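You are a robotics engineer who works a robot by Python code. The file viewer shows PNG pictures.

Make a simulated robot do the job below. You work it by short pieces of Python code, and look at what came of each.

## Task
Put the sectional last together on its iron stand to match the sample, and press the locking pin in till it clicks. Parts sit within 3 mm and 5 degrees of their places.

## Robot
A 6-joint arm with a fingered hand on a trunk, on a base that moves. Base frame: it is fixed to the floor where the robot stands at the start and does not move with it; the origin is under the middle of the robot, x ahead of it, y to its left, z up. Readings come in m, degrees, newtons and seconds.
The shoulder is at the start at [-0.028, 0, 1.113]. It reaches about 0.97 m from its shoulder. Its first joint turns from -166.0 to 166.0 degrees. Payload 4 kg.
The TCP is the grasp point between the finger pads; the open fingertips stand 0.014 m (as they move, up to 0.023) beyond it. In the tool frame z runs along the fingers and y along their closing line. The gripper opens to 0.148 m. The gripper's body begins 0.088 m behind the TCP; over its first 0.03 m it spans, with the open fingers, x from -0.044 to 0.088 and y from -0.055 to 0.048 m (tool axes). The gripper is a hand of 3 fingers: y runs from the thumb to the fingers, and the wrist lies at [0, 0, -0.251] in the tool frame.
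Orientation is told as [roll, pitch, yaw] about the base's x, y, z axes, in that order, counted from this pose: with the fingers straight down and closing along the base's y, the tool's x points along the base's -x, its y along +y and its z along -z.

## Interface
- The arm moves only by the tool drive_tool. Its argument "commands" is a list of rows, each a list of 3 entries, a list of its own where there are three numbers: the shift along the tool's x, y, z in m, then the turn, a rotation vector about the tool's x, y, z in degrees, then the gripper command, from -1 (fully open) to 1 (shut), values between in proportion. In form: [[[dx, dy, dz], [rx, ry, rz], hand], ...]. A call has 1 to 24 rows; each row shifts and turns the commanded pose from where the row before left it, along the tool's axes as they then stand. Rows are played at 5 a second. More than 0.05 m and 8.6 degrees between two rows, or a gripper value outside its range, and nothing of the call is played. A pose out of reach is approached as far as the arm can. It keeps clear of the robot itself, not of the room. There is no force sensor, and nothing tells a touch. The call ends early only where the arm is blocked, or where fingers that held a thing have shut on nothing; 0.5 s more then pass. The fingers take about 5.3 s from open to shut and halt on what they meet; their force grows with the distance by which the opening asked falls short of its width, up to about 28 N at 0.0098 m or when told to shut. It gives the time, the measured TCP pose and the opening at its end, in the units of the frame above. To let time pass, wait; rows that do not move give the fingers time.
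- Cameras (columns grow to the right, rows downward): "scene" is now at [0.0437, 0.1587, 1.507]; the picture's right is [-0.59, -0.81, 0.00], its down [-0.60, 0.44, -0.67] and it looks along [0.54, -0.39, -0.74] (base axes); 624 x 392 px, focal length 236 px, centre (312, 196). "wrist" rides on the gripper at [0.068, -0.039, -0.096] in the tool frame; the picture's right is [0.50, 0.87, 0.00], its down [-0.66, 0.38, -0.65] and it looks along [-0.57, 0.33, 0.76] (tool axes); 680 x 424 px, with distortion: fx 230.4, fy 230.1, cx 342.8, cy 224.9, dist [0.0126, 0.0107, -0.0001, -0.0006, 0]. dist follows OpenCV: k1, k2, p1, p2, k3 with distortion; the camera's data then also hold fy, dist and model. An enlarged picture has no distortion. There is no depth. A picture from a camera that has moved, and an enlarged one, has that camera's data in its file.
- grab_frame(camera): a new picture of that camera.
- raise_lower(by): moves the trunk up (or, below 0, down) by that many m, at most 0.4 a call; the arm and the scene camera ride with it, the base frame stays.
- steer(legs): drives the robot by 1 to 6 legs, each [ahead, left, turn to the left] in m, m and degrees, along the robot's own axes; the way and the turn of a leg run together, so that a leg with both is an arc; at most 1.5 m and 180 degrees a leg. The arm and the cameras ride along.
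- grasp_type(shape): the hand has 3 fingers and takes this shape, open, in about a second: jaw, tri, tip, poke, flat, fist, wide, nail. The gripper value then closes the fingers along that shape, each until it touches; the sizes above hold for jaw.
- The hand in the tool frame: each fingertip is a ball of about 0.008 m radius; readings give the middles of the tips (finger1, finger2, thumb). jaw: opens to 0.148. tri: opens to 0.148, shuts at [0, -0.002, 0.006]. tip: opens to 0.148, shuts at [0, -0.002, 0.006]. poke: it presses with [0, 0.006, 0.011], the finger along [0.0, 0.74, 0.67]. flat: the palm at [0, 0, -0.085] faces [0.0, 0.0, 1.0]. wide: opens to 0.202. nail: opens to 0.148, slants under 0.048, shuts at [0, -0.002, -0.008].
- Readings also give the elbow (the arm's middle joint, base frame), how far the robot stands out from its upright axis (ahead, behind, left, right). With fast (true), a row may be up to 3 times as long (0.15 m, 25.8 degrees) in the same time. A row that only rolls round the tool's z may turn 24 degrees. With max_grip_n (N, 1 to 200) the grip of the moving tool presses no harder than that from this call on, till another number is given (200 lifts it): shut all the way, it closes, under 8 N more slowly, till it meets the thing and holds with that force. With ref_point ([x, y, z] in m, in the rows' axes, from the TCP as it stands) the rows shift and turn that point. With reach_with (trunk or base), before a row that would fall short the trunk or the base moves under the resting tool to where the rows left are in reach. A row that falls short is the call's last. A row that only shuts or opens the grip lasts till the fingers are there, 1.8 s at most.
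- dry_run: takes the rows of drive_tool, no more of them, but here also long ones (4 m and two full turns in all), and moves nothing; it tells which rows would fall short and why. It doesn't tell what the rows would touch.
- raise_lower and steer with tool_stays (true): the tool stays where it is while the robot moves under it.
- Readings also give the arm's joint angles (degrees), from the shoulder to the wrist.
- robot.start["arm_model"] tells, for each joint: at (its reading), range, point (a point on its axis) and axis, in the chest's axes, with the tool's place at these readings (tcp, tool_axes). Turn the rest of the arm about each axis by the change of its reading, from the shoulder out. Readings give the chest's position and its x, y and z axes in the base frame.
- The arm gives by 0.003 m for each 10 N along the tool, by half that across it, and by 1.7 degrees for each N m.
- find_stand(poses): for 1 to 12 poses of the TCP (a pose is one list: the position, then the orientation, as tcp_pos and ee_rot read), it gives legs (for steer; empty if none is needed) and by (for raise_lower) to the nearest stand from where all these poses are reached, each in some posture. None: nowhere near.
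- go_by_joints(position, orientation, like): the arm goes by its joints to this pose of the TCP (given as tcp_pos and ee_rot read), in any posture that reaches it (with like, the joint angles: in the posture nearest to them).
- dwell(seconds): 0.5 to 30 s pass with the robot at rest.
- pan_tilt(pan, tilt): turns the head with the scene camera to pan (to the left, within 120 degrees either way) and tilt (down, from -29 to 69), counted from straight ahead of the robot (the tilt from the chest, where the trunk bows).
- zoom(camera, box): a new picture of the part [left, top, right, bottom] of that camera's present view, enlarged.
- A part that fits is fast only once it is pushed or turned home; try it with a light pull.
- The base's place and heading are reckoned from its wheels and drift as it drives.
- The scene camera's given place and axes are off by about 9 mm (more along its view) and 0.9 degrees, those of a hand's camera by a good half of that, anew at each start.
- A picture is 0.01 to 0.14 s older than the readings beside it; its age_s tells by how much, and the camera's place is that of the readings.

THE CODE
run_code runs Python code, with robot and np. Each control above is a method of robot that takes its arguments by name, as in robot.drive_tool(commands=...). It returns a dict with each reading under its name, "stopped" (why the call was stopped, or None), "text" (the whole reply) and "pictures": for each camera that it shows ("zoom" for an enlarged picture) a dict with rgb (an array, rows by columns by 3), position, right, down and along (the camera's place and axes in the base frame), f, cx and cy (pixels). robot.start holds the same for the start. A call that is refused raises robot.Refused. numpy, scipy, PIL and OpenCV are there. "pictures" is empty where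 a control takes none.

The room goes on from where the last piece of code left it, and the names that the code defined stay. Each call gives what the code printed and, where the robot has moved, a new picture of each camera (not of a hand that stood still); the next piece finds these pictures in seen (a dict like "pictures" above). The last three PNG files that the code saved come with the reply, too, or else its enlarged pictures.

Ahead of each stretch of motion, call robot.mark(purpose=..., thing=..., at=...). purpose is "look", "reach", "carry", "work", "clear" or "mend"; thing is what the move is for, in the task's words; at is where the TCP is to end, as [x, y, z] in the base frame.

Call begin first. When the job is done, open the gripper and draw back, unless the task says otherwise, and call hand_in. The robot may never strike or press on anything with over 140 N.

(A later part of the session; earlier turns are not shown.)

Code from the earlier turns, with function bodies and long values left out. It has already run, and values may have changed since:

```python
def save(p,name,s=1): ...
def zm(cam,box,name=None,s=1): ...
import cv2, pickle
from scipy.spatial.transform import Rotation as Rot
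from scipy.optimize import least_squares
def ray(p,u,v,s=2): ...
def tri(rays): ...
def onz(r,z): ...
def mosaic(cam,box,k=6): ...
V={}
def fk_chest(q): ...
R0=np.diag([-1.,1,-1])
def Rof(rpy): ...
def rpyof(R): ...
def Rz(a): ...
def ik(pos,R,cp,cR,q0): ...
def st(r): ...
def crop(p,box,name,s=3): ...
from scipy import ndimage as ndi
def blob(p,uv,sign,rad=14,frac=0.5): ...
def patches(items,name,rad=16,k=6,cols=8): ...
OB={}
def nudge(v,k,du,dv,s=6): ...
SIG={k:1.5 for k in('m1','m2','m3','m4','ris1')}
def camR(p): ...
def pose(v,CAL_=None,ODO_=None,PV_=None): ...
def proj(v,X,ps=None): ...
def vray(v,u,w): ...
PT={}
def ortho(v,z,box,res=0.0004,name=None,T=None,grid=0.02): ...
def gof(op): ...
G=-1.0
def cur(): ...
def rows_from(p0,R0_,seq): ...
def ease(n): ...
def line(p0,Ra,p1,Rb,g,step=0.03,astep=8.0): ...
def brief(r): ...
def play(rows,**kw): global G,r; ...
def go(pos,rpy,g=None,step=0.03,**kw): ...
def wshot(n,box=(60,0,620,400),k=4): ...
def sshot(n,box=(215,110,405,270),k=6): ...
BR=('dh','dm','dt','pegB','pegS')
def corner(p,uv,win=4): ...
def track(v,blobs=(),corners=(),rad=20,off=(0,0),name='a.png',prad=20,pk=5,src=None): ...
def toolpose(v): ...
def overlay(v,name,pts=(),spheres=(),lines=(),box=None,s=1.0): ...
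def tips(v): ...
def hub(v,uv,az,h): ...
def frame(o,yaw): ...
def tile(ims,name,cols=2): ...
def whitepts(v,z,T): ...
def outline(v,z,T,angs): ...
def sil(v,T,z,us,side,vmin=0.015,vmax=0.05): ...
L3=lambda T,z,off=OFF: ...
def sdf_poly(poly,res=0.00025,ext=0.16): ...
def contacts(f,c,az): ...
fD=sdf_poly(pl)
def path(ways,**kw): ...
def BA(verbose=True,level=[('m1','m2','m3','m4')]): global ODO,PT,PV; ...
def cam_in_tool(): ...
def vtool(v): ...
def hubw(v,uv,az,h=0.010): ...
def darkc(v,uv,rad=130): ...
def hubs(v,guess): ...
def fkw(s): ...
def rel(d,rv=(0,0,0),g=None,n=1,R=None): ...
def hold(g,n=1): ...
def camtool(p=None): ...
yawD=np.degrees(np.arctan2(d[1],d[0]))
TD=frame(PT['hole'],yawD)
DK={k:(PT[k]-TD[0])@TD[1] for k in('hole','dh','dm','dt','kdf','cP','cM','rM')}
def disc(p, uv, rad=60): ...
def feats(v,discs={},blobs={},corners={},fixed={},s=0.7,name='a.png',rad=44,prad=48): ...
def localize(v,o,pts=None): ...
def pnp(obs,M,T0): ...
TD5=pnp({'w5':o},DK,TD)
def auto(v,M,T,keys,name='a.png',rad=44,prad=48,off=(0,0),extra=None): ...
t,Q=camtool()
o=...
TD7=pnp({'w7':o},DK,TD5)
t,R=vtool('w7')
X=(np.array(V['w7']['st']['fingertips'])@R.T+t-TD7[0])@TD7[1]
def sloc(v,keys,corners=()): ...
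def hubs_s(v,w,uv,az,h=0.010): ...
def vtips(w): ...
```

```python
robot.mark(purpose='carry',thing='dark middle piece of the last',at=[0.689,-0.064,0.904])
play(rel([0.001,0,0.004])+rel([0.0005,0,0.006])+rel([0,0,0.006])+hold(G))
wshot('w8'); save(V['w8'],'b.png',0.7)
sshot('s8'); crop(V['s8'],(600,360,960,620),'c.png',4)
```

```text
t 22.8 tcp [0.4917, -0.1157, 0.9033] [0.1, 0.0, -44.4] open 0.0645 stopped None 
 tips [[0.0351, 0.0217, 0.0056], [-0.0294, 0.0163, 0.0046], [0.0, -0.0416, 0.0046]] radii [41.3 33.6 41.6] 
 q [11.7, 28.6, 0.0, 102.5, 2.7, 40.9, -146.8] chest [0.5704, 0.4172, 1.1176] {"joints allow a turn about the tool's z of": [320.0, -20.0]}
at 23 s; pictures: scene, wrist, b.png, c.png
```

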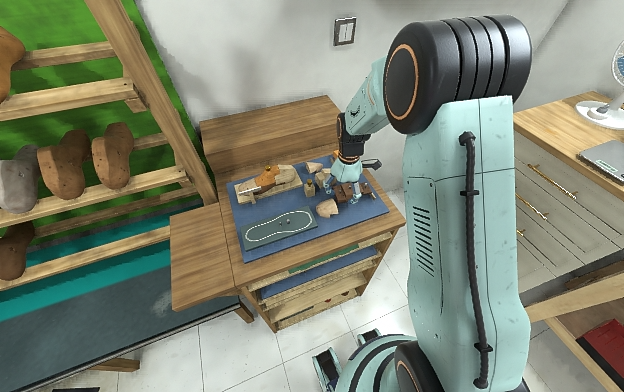

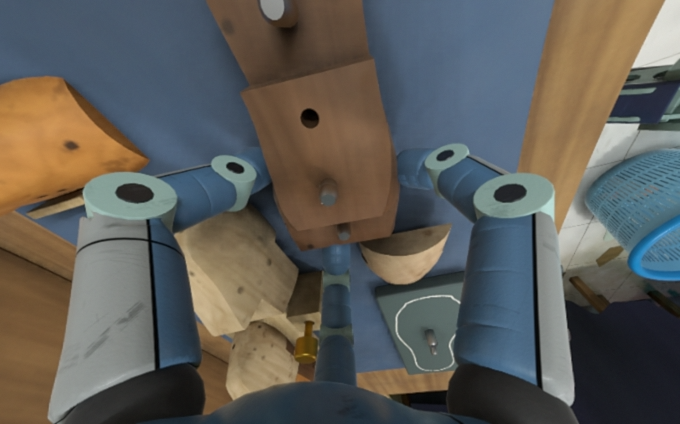

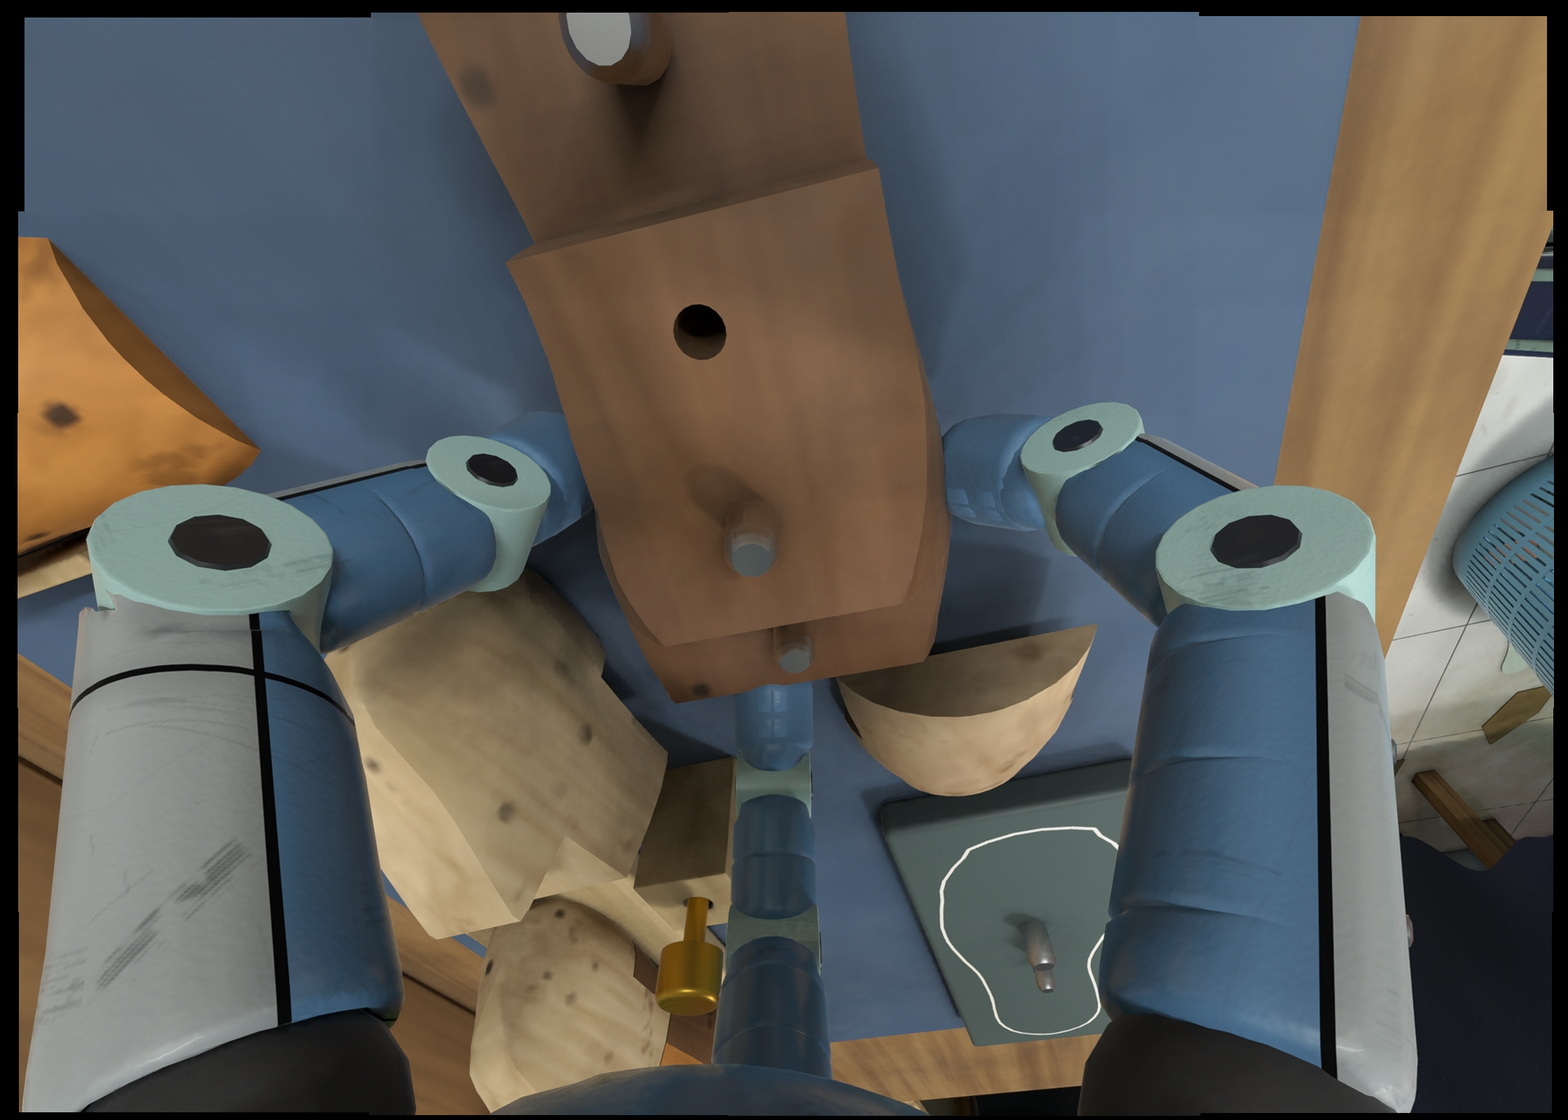

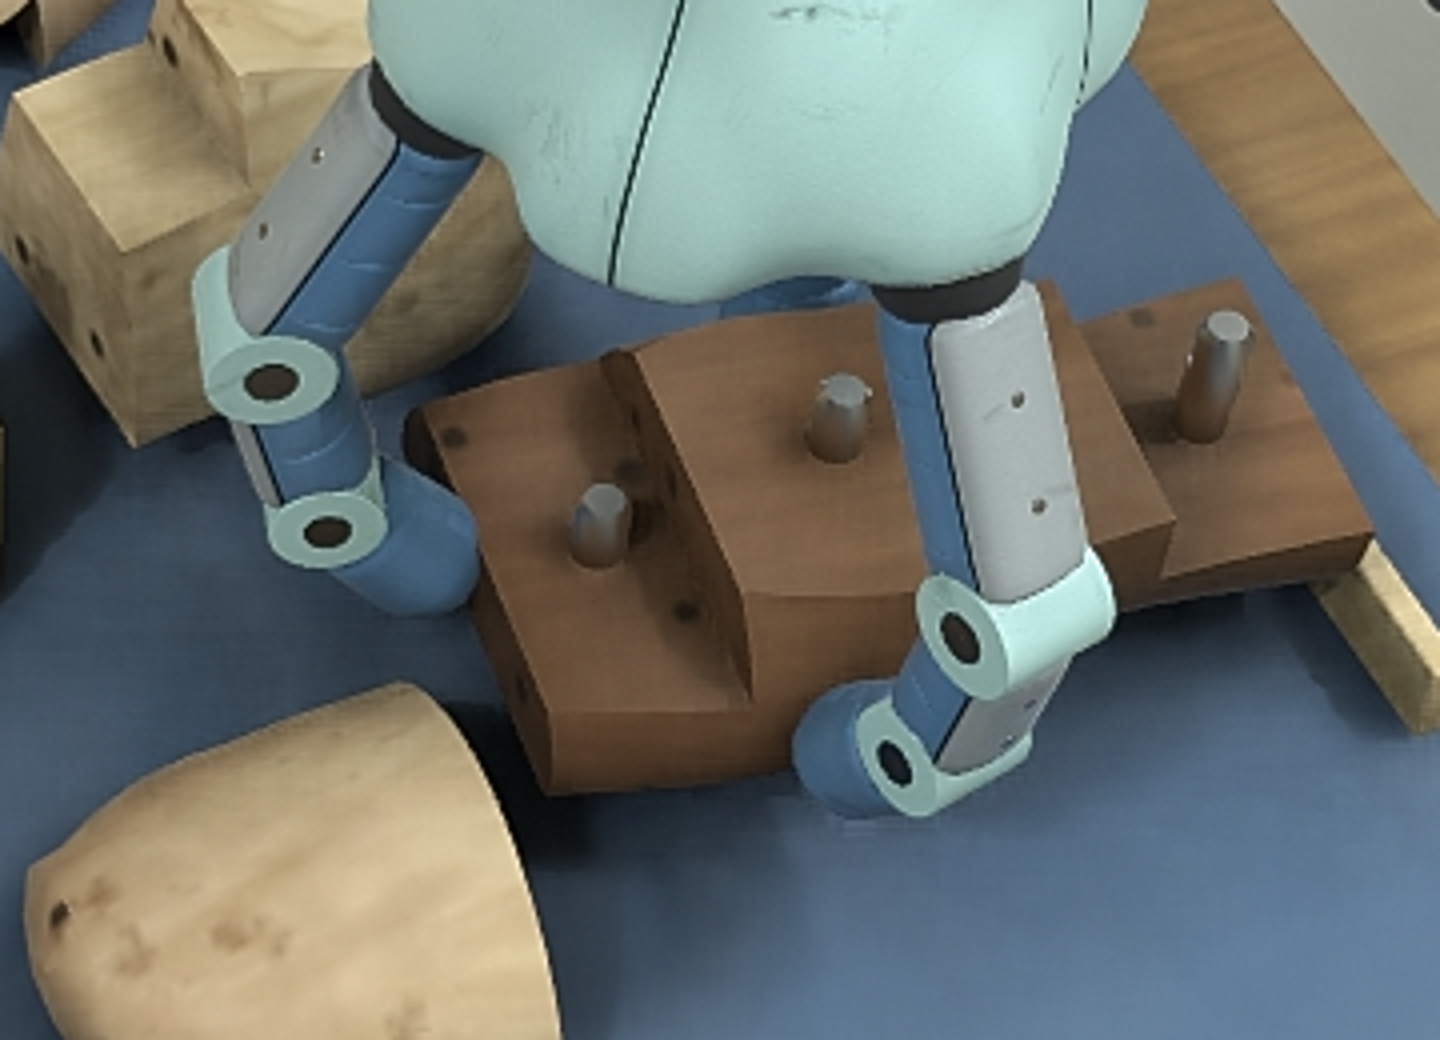

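```python
def seg(a,b,step=1.0):
    a,b=np.array(a,float),np.array(b,float); n=max(3,int(np.linalg.norm(b-a)/step)); return np.linspace(a,b,n)*1e-3
def circ(c,rad,n=24,a0=0,a1=360):
    th=np.radians(np.linspace(a0,a1,n)); return (np.array(c)+rad*np.stack([np.cos(th),np.sin(th),0*th],-1))*1e-3
def smooth(v):
    if 'sm' not in V[v]: V[v]['sm']=cv2.GaussianBlur(np.sqrt(V[v]['rgb'].astype(np.float32)+4)*16,(0,0),1.0).astype(np.float16)
    return V[v]['sm'].astype(np.float32)
def edges_in(v,img,curves,rng_,thr=1.2):
    out=[]
    for ci,C in enumerate(curves):
        P=proj(v,C); T=np.gradient(P,axis=0); T/=np.linalg.norm(T,axis=1)[:,None]+1e-9; N=np.c_[-T[:,1],T[:,0]]
        s=np.arange(-rng_,rng_+.01,0.25); Q=(P[:,None]+s[None,:,None]*N[:,None]-0.5)
        I=sum(cv2.remap(img,(Q[...,0]+k*T[:,None,0]).astype(np.float32),(Q[...,1]+k*T[:,None,1]).astype(np.float32),cv2.INTER_LINEAR) for k in(-2,0,2))/3
        g=np.linalg.norm(ndi.gaussian_filter1d(I,2.5,axis=1,order=1),axis=-1)*4
        for i in range(len(P)):
            if I[i].sum(-1).min()<100: continue
            pk=np.nonzero((g[i,1:-1]>g[i,:-2])&(g[i,1:-1]>=g[i,2:])&(g[i,1:-1]>thr))[0]+1
            if len(pk)==0: continue
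            j=pk[np.argmax(np.sqrt(g[i,pk])*np.exp(-(s[pk]/rng_)**2))]; dj=0.5*(g[i,j-1]-g[i,j+1])/(g[i,j-1]-2*g[i,j]+g[i,j+1])
            out.append((ci,i,P[i]+(s[j]+dj*.25)*N[i],N[i]))
    return out
def efit(views,curves,T0,pts=None,M=None,rngs=(10,6,4,3),quiet=False,dof=None):
    T=T0; imgs={v:smooth(v) for v in views}; mask=np.ones(6) if dof is None else np.array(dof,float)
    for rg in rngs:
        D={}
        for v in views:
            cv_=curves[v] if isinstance(curves,dict) else curves
            e=edges_in(v,imgs[v],[C@T[1].T+T[0] for C in cv_],rg if V[v]['cam']=='wrist' else max(2,rg/2))
            D[v]=(np.array([cv_[a][b] for a,b,_,_ in e]),np.array([a[2] for a in e]),np.array([a[3] for a in e]))
        def TT(x): x=x*mask; return T[0]+x[:3],Rot.from_rotvec(x[3:]).as_matrix()@T[1]
        def f(x):
            t,R=TT(x); res=[((proj(v,X@R.T+t)-P)*N).sum(1)*(1 if V[v]['cam']=='wrist' else 1.5) for v,(X,P,N) in D.items()]
            if pts: res+=[2*(proj(v,R@M[k]+t)-pts[v][k]) for v in pts for k in pts[v] if k in M]
            return np.concatenate(res)
        s=least_squares(f,np.zeros(6),x_scale=1e-3,loss='cauchy',f_scale=max(0.7,rg/4)); T=TT(s.x)
    if not quiet: print('efit',T[0],Rot.from_matrix(T[1]).as_euler('xyz',degrees=True),'n',len(s.fun),'inl',int((np.abs(s.fun)<1).sum()),'med %.2f'%np.median(np.abs(s.fun)))
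    return T
def refine_curve(v,T,C,rg=10):
    # move a horizontal curve within its plane onto the picture's edge
    e=edges_in(v,smooth(v),[C@T[1].T+T[0]],rg); out=[]
    for _,i,P,_ in e:
        o,d=vray(v,*P); o=(o-T[0])@T[1]; d=d@T[1]; out.append(o+d*(C[i,2]-o[2])/d[2])
    return np.array(out)
def poly(pts,z,step=1.5): return np.concatenate([seg([*a,z],[*b,z],step)[:-1] for a,b in zip(pts[:-1],pts[1:])])
for k in DK: print(k,DK[k]*1e3)
zl=(DK['kdf'][2]+DK['rM'][2])/2*1e3
rawc=[seg((-12.3,-19,0),(-12.3,23,0)),seg((49.1,-20,0),(49.1,19,0)),seg((76.1,-28,zl),(76.1,23,zl)),
 poly([(-11,-20.1),(0,-20.2),(10,-21.4),(18,-22.5)],0),poly([(-11,24.3),(0,25.3)],0),
 poly([(-43,-23.6),(-30,-22.4),(-15,-20.8)],zl),poly([(-34,23.8),(-15,24.3)],zl),circ((0,0,0),3.3)]
ED=[refine_curve('w3',TD,C,6) for C in rawc]+[refine_curve('w3',TD,circ(DK[k]*1e3,2.8),4) for k in('dh','dm','dt')]
for C in ED[:3]: print('u',C[:,0].mean()*1e3,C[:,0].std()*1e3)
for C in ED[7:]: print('r',np.linalg.norm((C-C.mean(0))[:,:2],axis=1).mean()*1e3)
o=feats('w8',discs=dict(dm=(751,556),dt=(795,660)),blobs=dict(hole=(699,331),khb=(505,810),khc=(587,734),kor1=(61,414)),corners=dict(cM=(507,262),cP=(878,169),tP=(1098,624),oT2=(261,450)))
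localize('w8',{k:o[k] for k in o if k not in DK}); T=pnp({'w8':o},DK,TD7); TD8=efit(['w8'],ED,T)
TD7=efit(['w7'],ED,TD7)
def inhand(v,T):
    t,R=vtool(v); H=(R.T@(T[0]-t),R.T@T[1]); print('in hand',H[0]*1e3,Rot.from_matrix(R0@H[1]).as_euler('xyz',degrees=True)); return H
inhand('w7',TD7); HD=inhand('w8',TD8)
overlay('w8','b.png',lines=[C@TD8[1].T+TD8[0] for C in ED],box=(550,0,1500,1100),s=1)
sloc('s8',['pegB','pegS'],['tP']); overlay('s8','c.png',lines=[C@TD8[1].T+TD8[0] for C in ED],box=(660,390,960,600),s=4)
```

```text
hole [0. 0. 0.]
dh [-28.7069  -0.019    7.9559]
dm [27.8343 -0.0063 10.9907]
dt [60.7317 -0.019  -2.7382]
kdf [ 73.5275 -23.0126 -13.1283]
cP [-12.3776  24.2519   0.0371]
cM [-12.239  -20.1205  -0.0277]
rM [-45.0089 -23.7817 -13.2315]
u -12.278111027442172 0.014603224177448956
u 49.2987704440946 0.018691605701962048
u 76.38575571562619 0.05349650001498487
r 3.2743489854861774
r 2.797682956080674
r 2.819592728544313
r 2.794178939876489
w8 loc [-0.5776 -0.6751  0.298 ] [ 0.028  -0.0381 -0.0587] {'khb': 0.3, 'khc': 0.5, 'kor1': 0.4, 'tP': 0.2, 'oT2': 0.3}
  tool [ 0.492  -0.1169  0.9037] [  0.0971   0.0843 -44.3643]
pnp [ 0.4447 -0.1119  0.9106] [-1.695  -0.9839 -2.982 ] {'dm': 0.3, 'dt': 0.4, 'hole': 0.6, 'cM': 0.2, 'cP': 0.5}
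efit [ 0.4447 -0.1119  0.9106] [-1.6468 -1.0102 -2.9486] n 258 inl 241 med 0.13
efit [ 0.445  -0.1141  0.8963] [-0.9777 -0.1741 -1.3539] n 264 inl 249 med 0.13
in hand [ 35.4789 -29.939   -7.2351] [-0.9984 -0.2435 42.8647]
in hand [ 37.3025 -29.5095  -6.9004] [-1.7755 -1.0091 41.4181]
s8 loc [-0.0666 -0.0419  0.0139] [-0.0098  0.0156 -0.0012] {'pegB': 0.1, 'pegS': 0.1, 'tP': 0.1}
at 23 s; pictures: a.png, b.png, c.png
```

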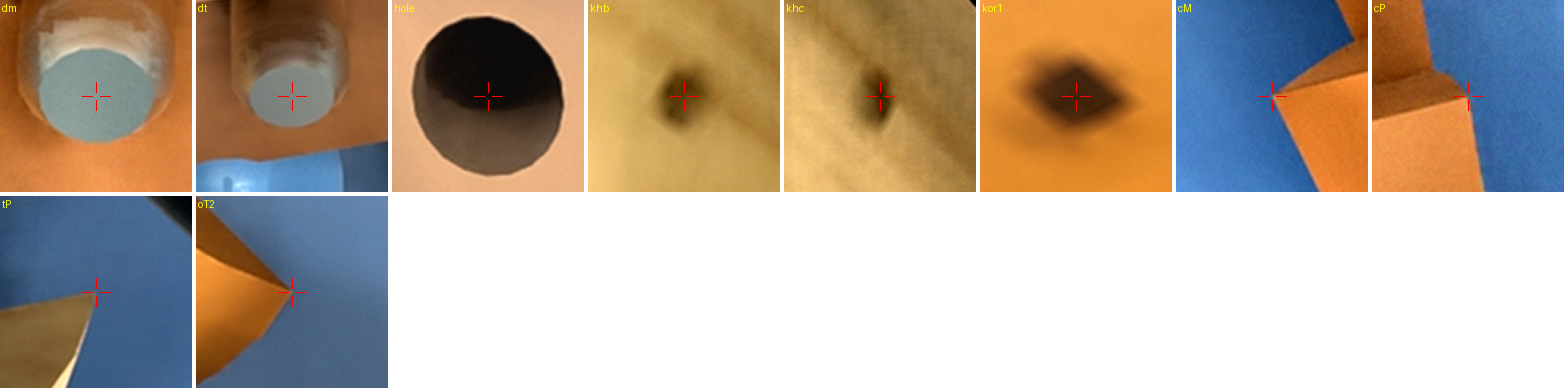

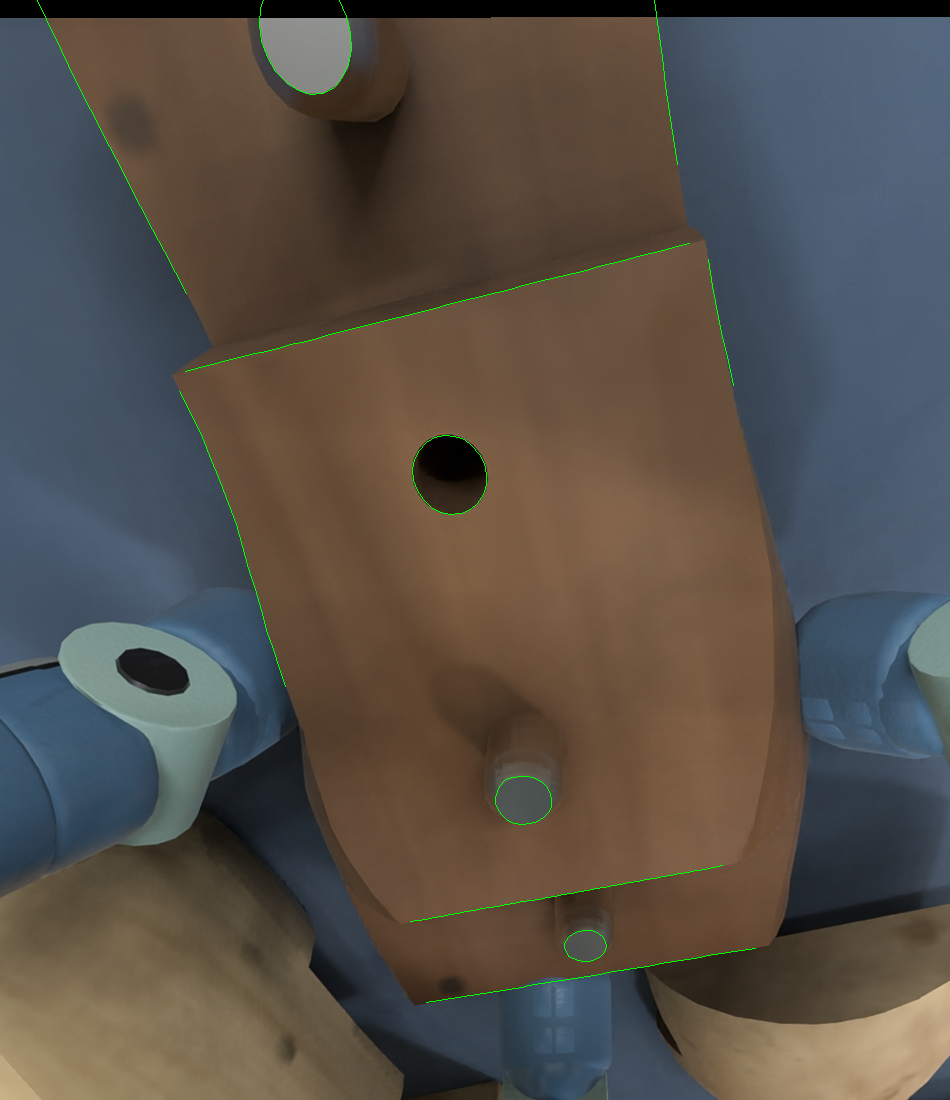

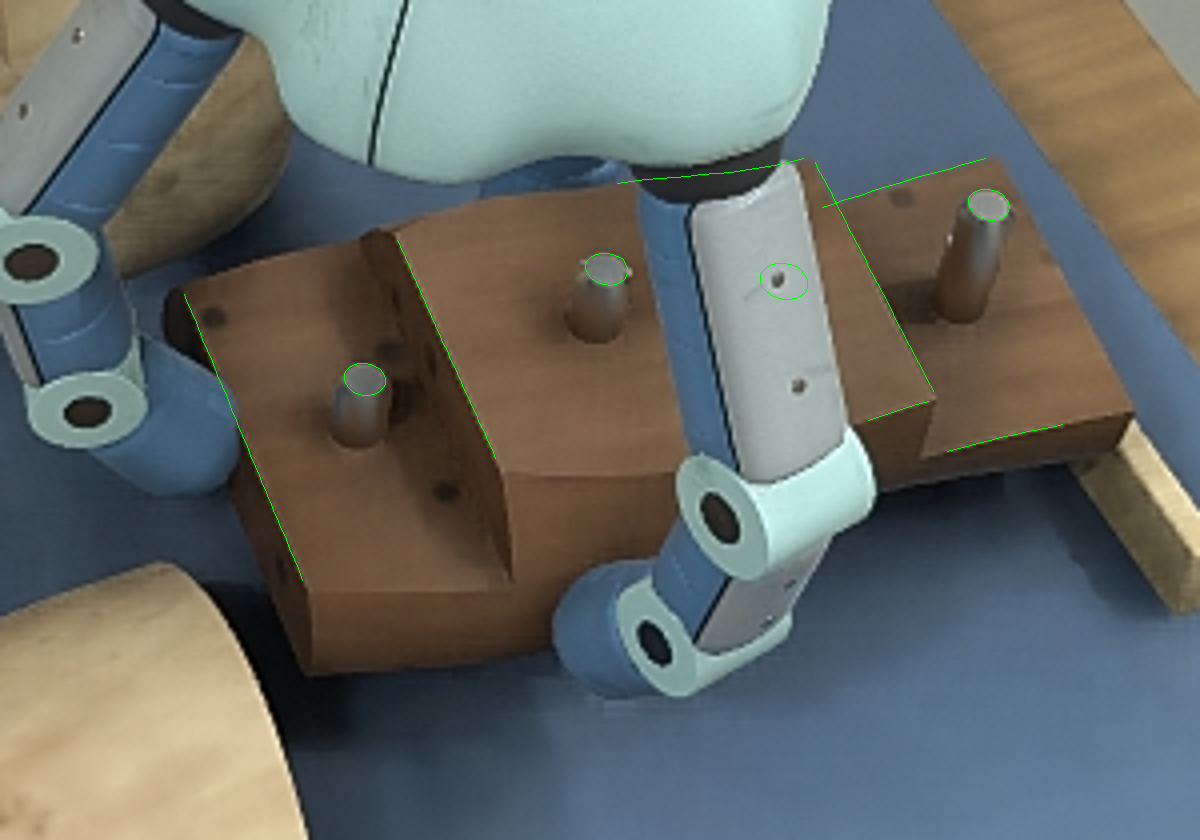

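```python
def mul(A,B): return (A[0]+A[1]@B[0],A[1]@B[1])
def inv(A): return (-A[1].T@A[0],A[1].T)
def up_(T,dz): return (T[0]+np.array([0,0,dz]),T[1])
def sstep(x): x=np.clip(x,0,1); return x*x*(3-2*x)
def trap(x,a=0.15):
    x=np.clip(x,0,1); return np.where(x<a,x*x/(2*a),np.where(x>1-a,1-a-(1-x)**2/(2*a),x-a/2))/(1-a)
def arc(A,B,ztop,dyaw,g,n,lead=0.12,tail=0.08,rise=0.3,fall=0.3,bulge=(0,0)):
    Rres=B[1]@(Rz(dyaw)@A[1]).T; rv=Rot.from_matrix(Rres).as_rotvec(); assert np.degrees(np.linalg.norm(rv))<45
    seq=[]
    for u in np.arange(1,n+1)/n:
        s=float(trap((u-lead)/(1-lead-tail))); p=A[0]+(B[0]-A[0])*s; p[:2]+=np.array(bulge)*4*s*(1-s)
        p[2]=A[0][2]+(ztop-A[0][2])*sstep(u/rise)+(B[0][2]-ztop)*sstep((u-1+fall)/fall)
        seq.append((p,Rot.from_rotvec(rv*s).as_matrix()@Rz(dyaw*s)@A[1],g(u) if callable(g) else g))
    return seq
def check(rows):
    print(len(rows),'rows; max step',max(np.linalg.norm(a[0]) for a in rows),'max turn',max(np.linalg.norm(a[1]) for a in rows))
def stand():
    d=PT['m3']-PT['m1']+PT['m4']-PT['m2']; yaw=np.degrees(np.arctan2(d[1],d[0]))+180; c=(PT['pegS']+PT['pegB'])/2
    return frame(c-Rz(yaw)@np.array([DK['dm'][0],0,0])+[0,0,-0.015+0.0283],yaw)
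GD=stand(); print(GD[0],np.degrees(np.arctan2(GD[1][1,0],GD[1][0,0])))
A=vtool('w8'); B=mul(up_(GD,0.029),inv(HD)); print(B[0],rpyof(B[1]))
seq=arc(A,B,0.965,-174,1.0,32); rows=rows_from(*A,seq); check(rows)
print(robot.dry_run(commands=rows_from(*A,seq[1::2]))['text'])
play(rows)
wshot('w9'); save(V['w9'],'b.png',0.7); sshot('s9'); save(V['s9'],'c.png',1.3)
```

```text
[ 0.7347 -0.0647  0.9104] -176.68246121439086
[ 0.6872 -0.0652  0.9316] [  0.6644   1.9311 141.9263]
32 rows; max step 0.010888669690651448 max turn 7.983921161570682
every row is in reach
fingertips at the last pose, as now bent (base frame): [[0.701, -0.103, 0.928], [0.654, -0.059, 0.926], [0.713, -0.031, 0.926]]
t 30.1 tcp [0.6874, -0.0641, 0.9307] [0.7, 1.8, 141.8] open 0.064 stopped None 
 tips [[0.0357, 0.021, 0.0054], [-0.0291, 0.0177, 0.0064], [0.0, -0.0416, 0.0046]] radii [41.4 34.1 41.6] 
 q [-12.0, 20.0, 0.0, 112.8, -1.9, 37.3, 54.1] chest [0.5705, 0.4172, 1.1176] {"joints allow a turn about the tool's z of": [120.0, -220.0]}
at 30 s; pictures: scene, wrist, b.png, c.png
```

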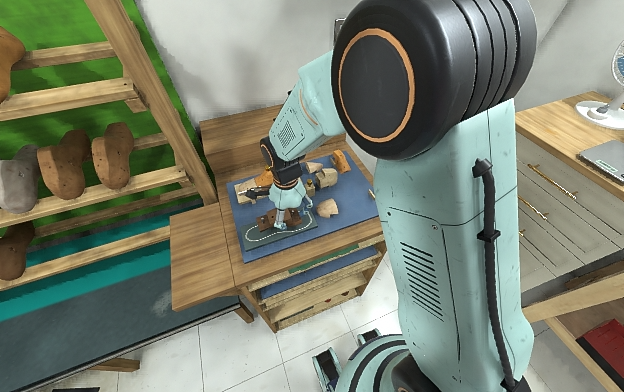

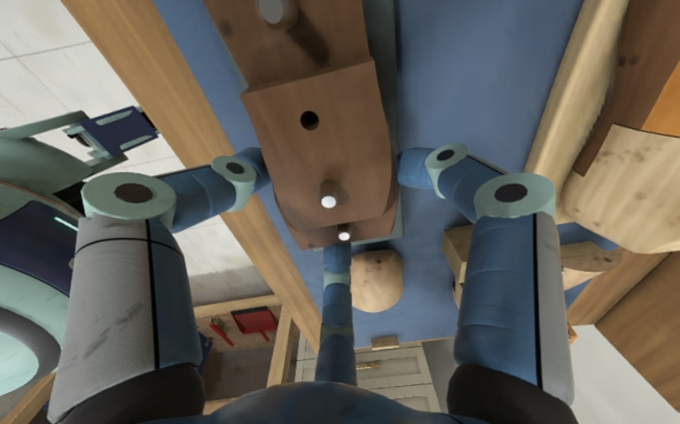

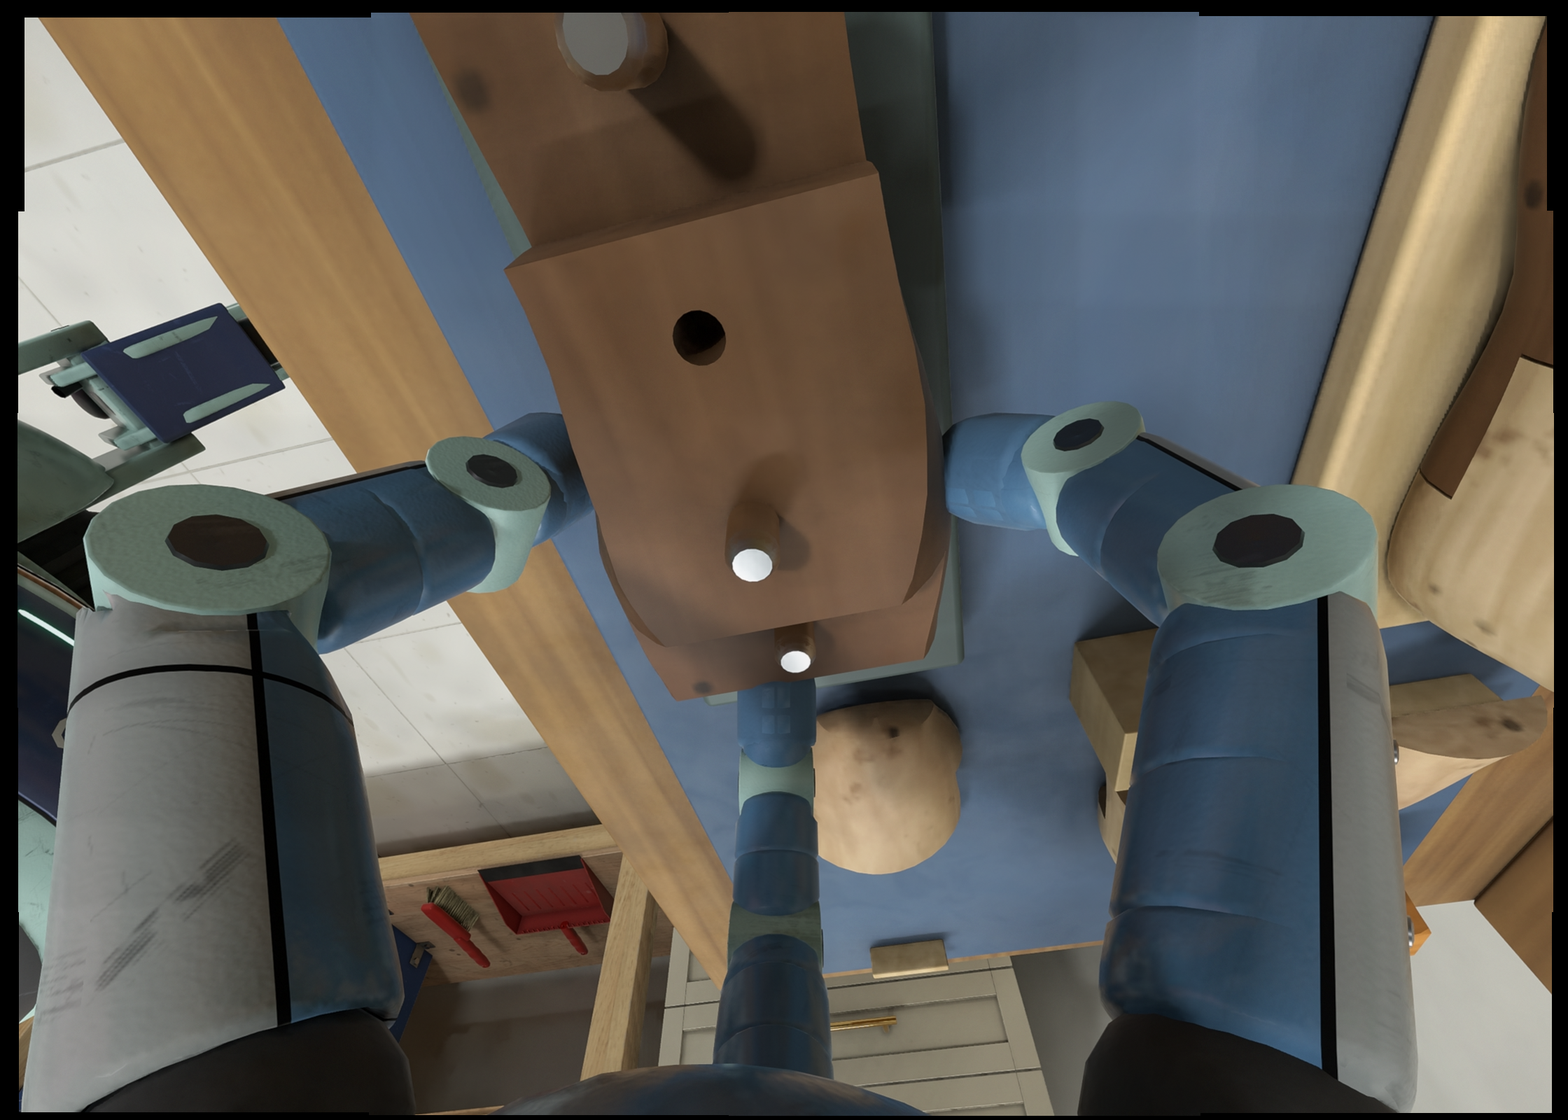

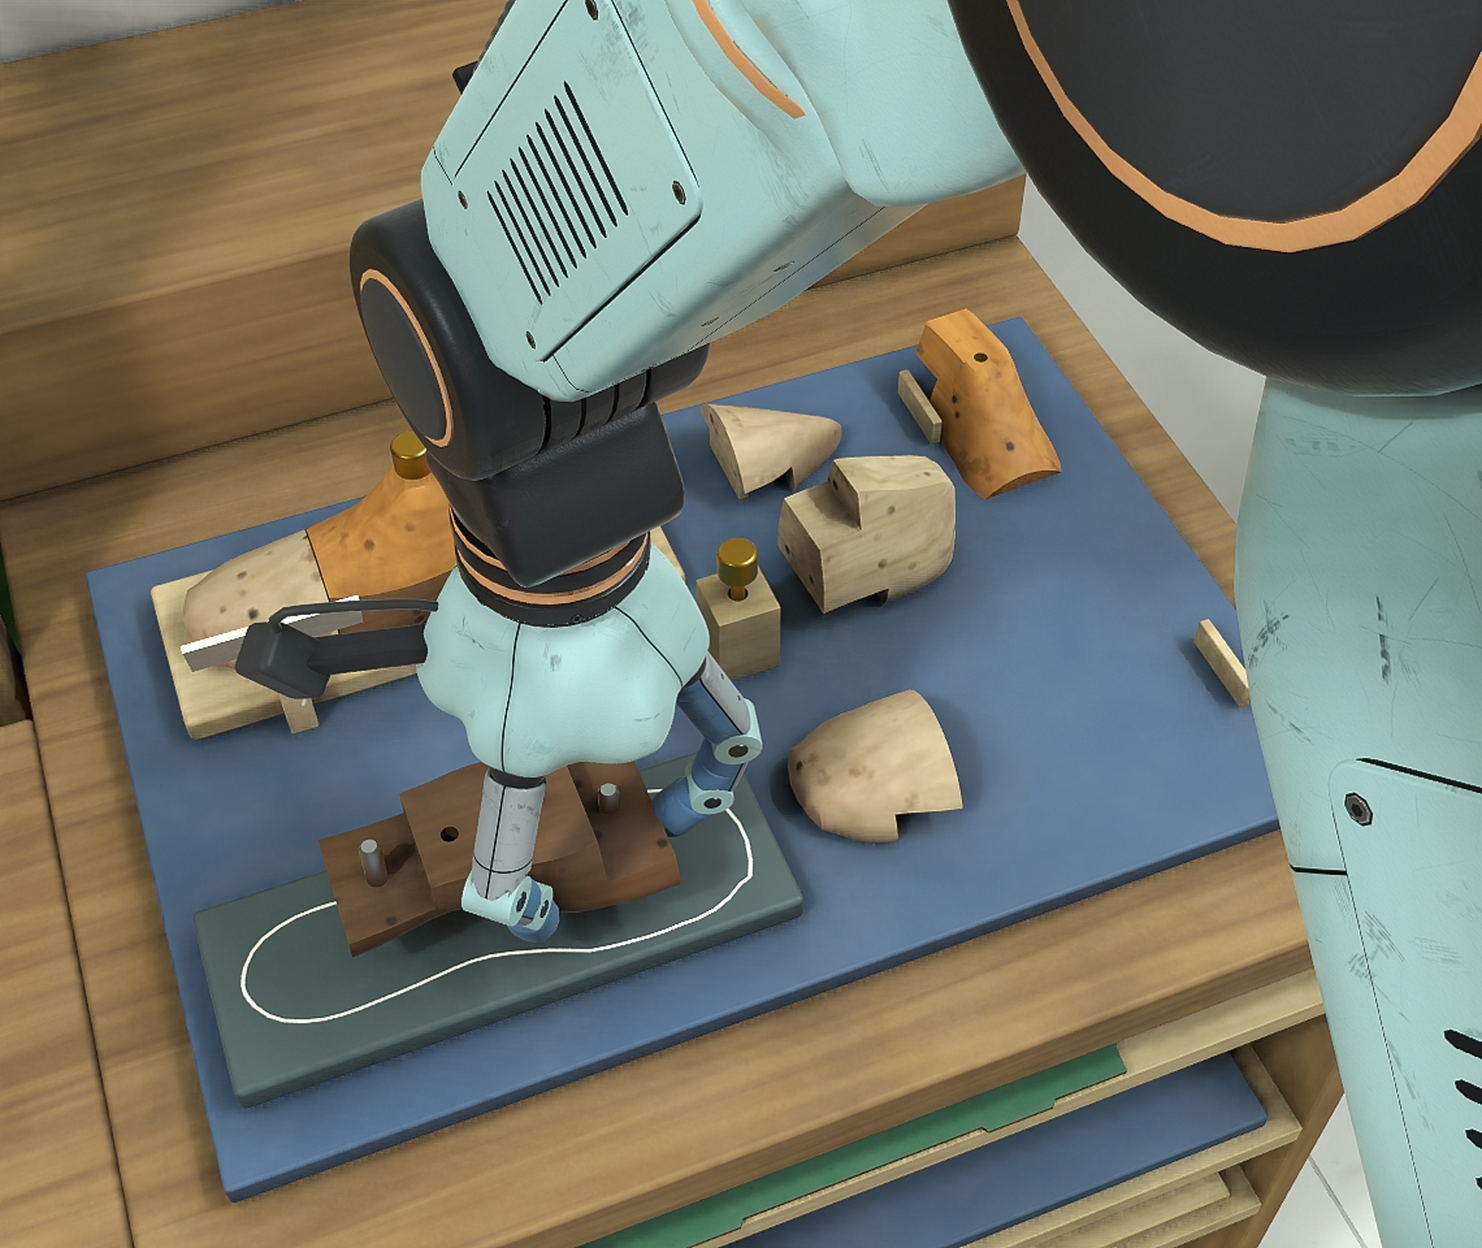

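```python
o9=feats('w9',discs=dict(dm_9=(752,564),dt_9=(795,661)),blobs=dict(hole_9=(698,337),kt=(893,732),kdf_9=(703,687)),corners=dict(cM_9=(506,268),cP_9=(878,173),sE=(1521,356),sF=(1452,497)),rad=24,prad=32)
os9=feats('s9',blobs=dict(kt=(800,765),khb=(891,509),khc=(882,565),kor1=(1009,446)),corners=dict(tP=(962,808),oT1=(1061,469),oT2=(988,498),cP_9=(400,796)),s=1.3,rad=14,prad=16,name='b.png')
for k,uv,sg in(('hole_9',(449,833),-1),('orhole',(980,357),-1),('dh_9',(369,846),1),('dt_9',(609,790),1),('kdf_9',(667,858),-1)): os9[k]=blob(V['s9'],np.array(uv)/1.3,sg,rad=12)
os9['cM_9']=(429/1.3,886/1.3)
OB['s1']['kt']=blob(V['s1'],(762,678),-1,rad=10)
ex={'s1':dict(sE=(515,537),sF=(570,521)),'w1':dict(sE=(1149,1139),sF=(1085,1118)),'w3':dict(sE=(706/.75,976/.75),sF=(675/.75,937/.75)),'s0':dict(sE=(472,299),sF=(502,323))}
for v in ex:
    for k in ex[v]: OB[v][k]=corner(V[v],ex[v][k],3)
patches([('s9 '+k,V['s9'],uv) for k,uv in os9.items()]+[(v+' '+k,V[v],OB[v][k]) for v in ex for k in ex[v]]+[('s1 kt',V['s1'],OB['s1']['kt'])],'b.png')
```

```text
at 30 s; pictures: a.png, b.png
```

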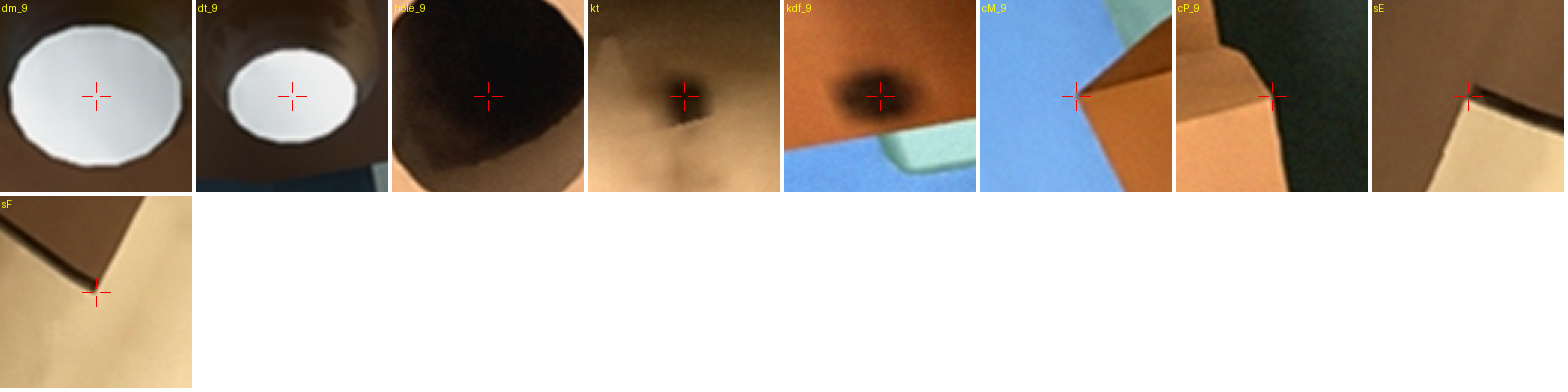

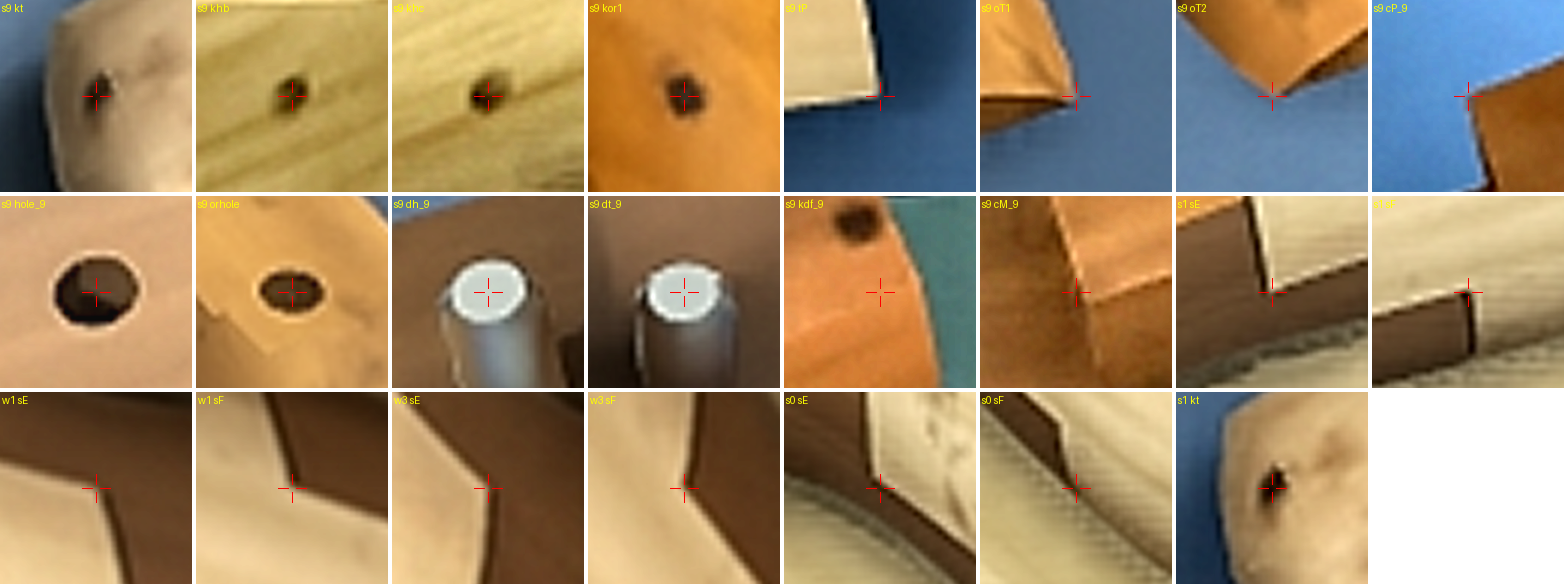

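```python
OB['w9']=dict(o9); OB['s9']=dict(os9); V['w9']['sg']=1.5
nudge('s9','kdf_9',-24,-68);nudge('s9','cM_9',10,11);nudge('s0','sF',-17,-62);nudge('s0','sE',-8,-6);nudge('s1','sE',-4,2);nudge('s1','sF',3,0);nudge('w9','sE',3,-5,3);nudge('w9','sF',3,-5,3);nudge('s9','oT1',-2,5)
OB['w8']={k:o[k] for k in('khb','khc','kor1','tP','oT2')}; V['w8']['sg']=1.5
SIG.update(sE=0.8,sF=0.8,hTP=2)
old=dict(PT); BA(False)
def rescale():
    global TD,DK,ED,yawD
    k0=DK['dt'][0]-DK['dh'][0]; d=PT['dt']-PT['dh']; yawD=np.degrees(np.arctan2(d[1],d[0])); TD=frame(PT['hole'],yawD)
    DK={k:(PT[k]-TD[0])@TD[1] for k in DK}; s=(DK['dt'][0]-DK['dh'][0])/k0; ED=[C*s for C in ED]; print('scale',s)
rescale(); print(cam_in_tool()[0],PT['m1'],PT['oT1'],PT['pegS'],PT['pegB'])
GD=stand(); print('goal',GD[0],np.degrees(np.arctan2(GD[1][1,0],GD[1][0,0])))
ob={v:{k[:-2]:a for k,a in OB[v].items() if k.endswith('_9')} for v in('w9','s9')}
pnp({'s9':ob['s9']},DK,up_(GD,0.029)); T=pnp(ob,DK,up_(GD,0.029)); TD9=efit(['w9'],ED,T); HD=inhand('w9',TD9); print(vtool('w9')[0],rpyof(vtool('w9')[1]),vtool('w4')[0])
def err(T,Gl,at=(0,0,0)):
    at=np.array(at); e=(T[0]+T[1]@at)-(Gl[0]+Gl[1]@at); a=np.degrees(Rot.from_matrix(T[1]@Gl[1].T).as_rotvec()); print('offset mm',e*1e3,'deg',a); return e,a
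err(TD9,GD,(0.028,0,-0.028))
overlay('s9','c.png',lines=[C@TD9[1].T+TD9[0] for C in ED],spheres=[(x,0.008) for x in vtips('w9')],box=(220,540,620,780),s=3.5)
```

```text
scene mm [ 9.9674  1.7247 -4.2444] deg [ 0.4567 -0.0473  0.0189] sd [1.6676 2.3366 3.0882] [0.0826 0.1366 0.1544]
wrist mm [4.187  2.215  4.0248] deg [-0.0979 -0.1655  0.4574] sd [0.7582 2.3038 2.7042] [0.0599 0.1201 0.1481]
cost 49.963456679361244 258 dh-dt 0.0896042208718602
s0 rms 0.55 {'oT2': 1.4, 'm2': 1.4} [-0.25  0.14 -0.01] [ 0.01 -0.01 -0.  ]
w0 rms 0.68 {'oT2': 1.6, 'm4': 1.3, 'hTP': 1.6} [ 0.24 -0.14  0.18] [-0.01 -0.01 -0.03]
s1 rms 0.72 {'hTP': 3.1} [ 0.02 -0.03  0.11] [-0.    0.01 -0.  ]
w1 rms 0.71 {'tM': 1.8, 'hTP': 2.5} [ 0.05 -0.23  0.26] [-0.01  0.06  0.02]
w2 rms 0.32 {} [ 0.34 -0.01 -0.43] [ 0.01 -0.    0.06]
w3 rms 0.50 {} [-0.05  0.47  0.46] [ 0.03 -0.    0.  ]
w4 rms 0.55 {} [ 0.11  0.42 -0.9 ] [ 0.    0.01 -0.01]
w9 rms 0.16 {} [0.13 0.01 0.19] [-0.01  0.02 -0.02]
s9 rms 0.26 {} [-0.16 -0.18 -0.11] [-0.    0.01  0.  ]
w8 rms 0.21 {} [-0.44 -0.42  0.1 ] [ 0.02 -0.02 -0.04]
scale 1.00185191267443
[ 0.0665 -0.0335 -0.0944] [ 0.3649 -0.0156  0.8675] [ 0.4097 -0.2237  0.8685] [ 0.7178 -0.0661  0.8977] [ 0.6931 -0.0674  0.8977]
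goal [ 0.7333 -0.0652  0.911 ] -176.8555517110121
pnp [ 0.7354 -0.0653  0.9386] [  -0.1213    0.5878 -177.2204] {'cP': 0.1, 'hole': 0.1, 'dh': 0.3, 'dt': 0.5, 'kdf': 0.4, 'cM': 0.3}
pnp [ 0.7354 -0.0636  0.9409] [   0.2266    1.2478 -176.7621] {'dm': 0.2, 'dt': 0.7, 'hole': 0.4, 'kdf': 1.2, 'cM': 1.5, 'cP': 0.7, 'dh': 0.3}
efit [ 0.7354 -0.0636  0.9407] [   0.0852    1.1925 -176.7783] n 257 inl 246 med 0.15
in hand [ 38.4875 -30.7656  -8.6068] [-1.6828  0.2616 41.4167]
[ 0.6863 -0.0642  0.9312] [  0.7099   1.8677 141.7941] [ 0.4873 -0.1186  0.8872]
offset mm [ 2.6249  1.5871 29.102 ] deg [-0.0189 -1.1954  0.0764]
at 30 s; pictures: c.png
```

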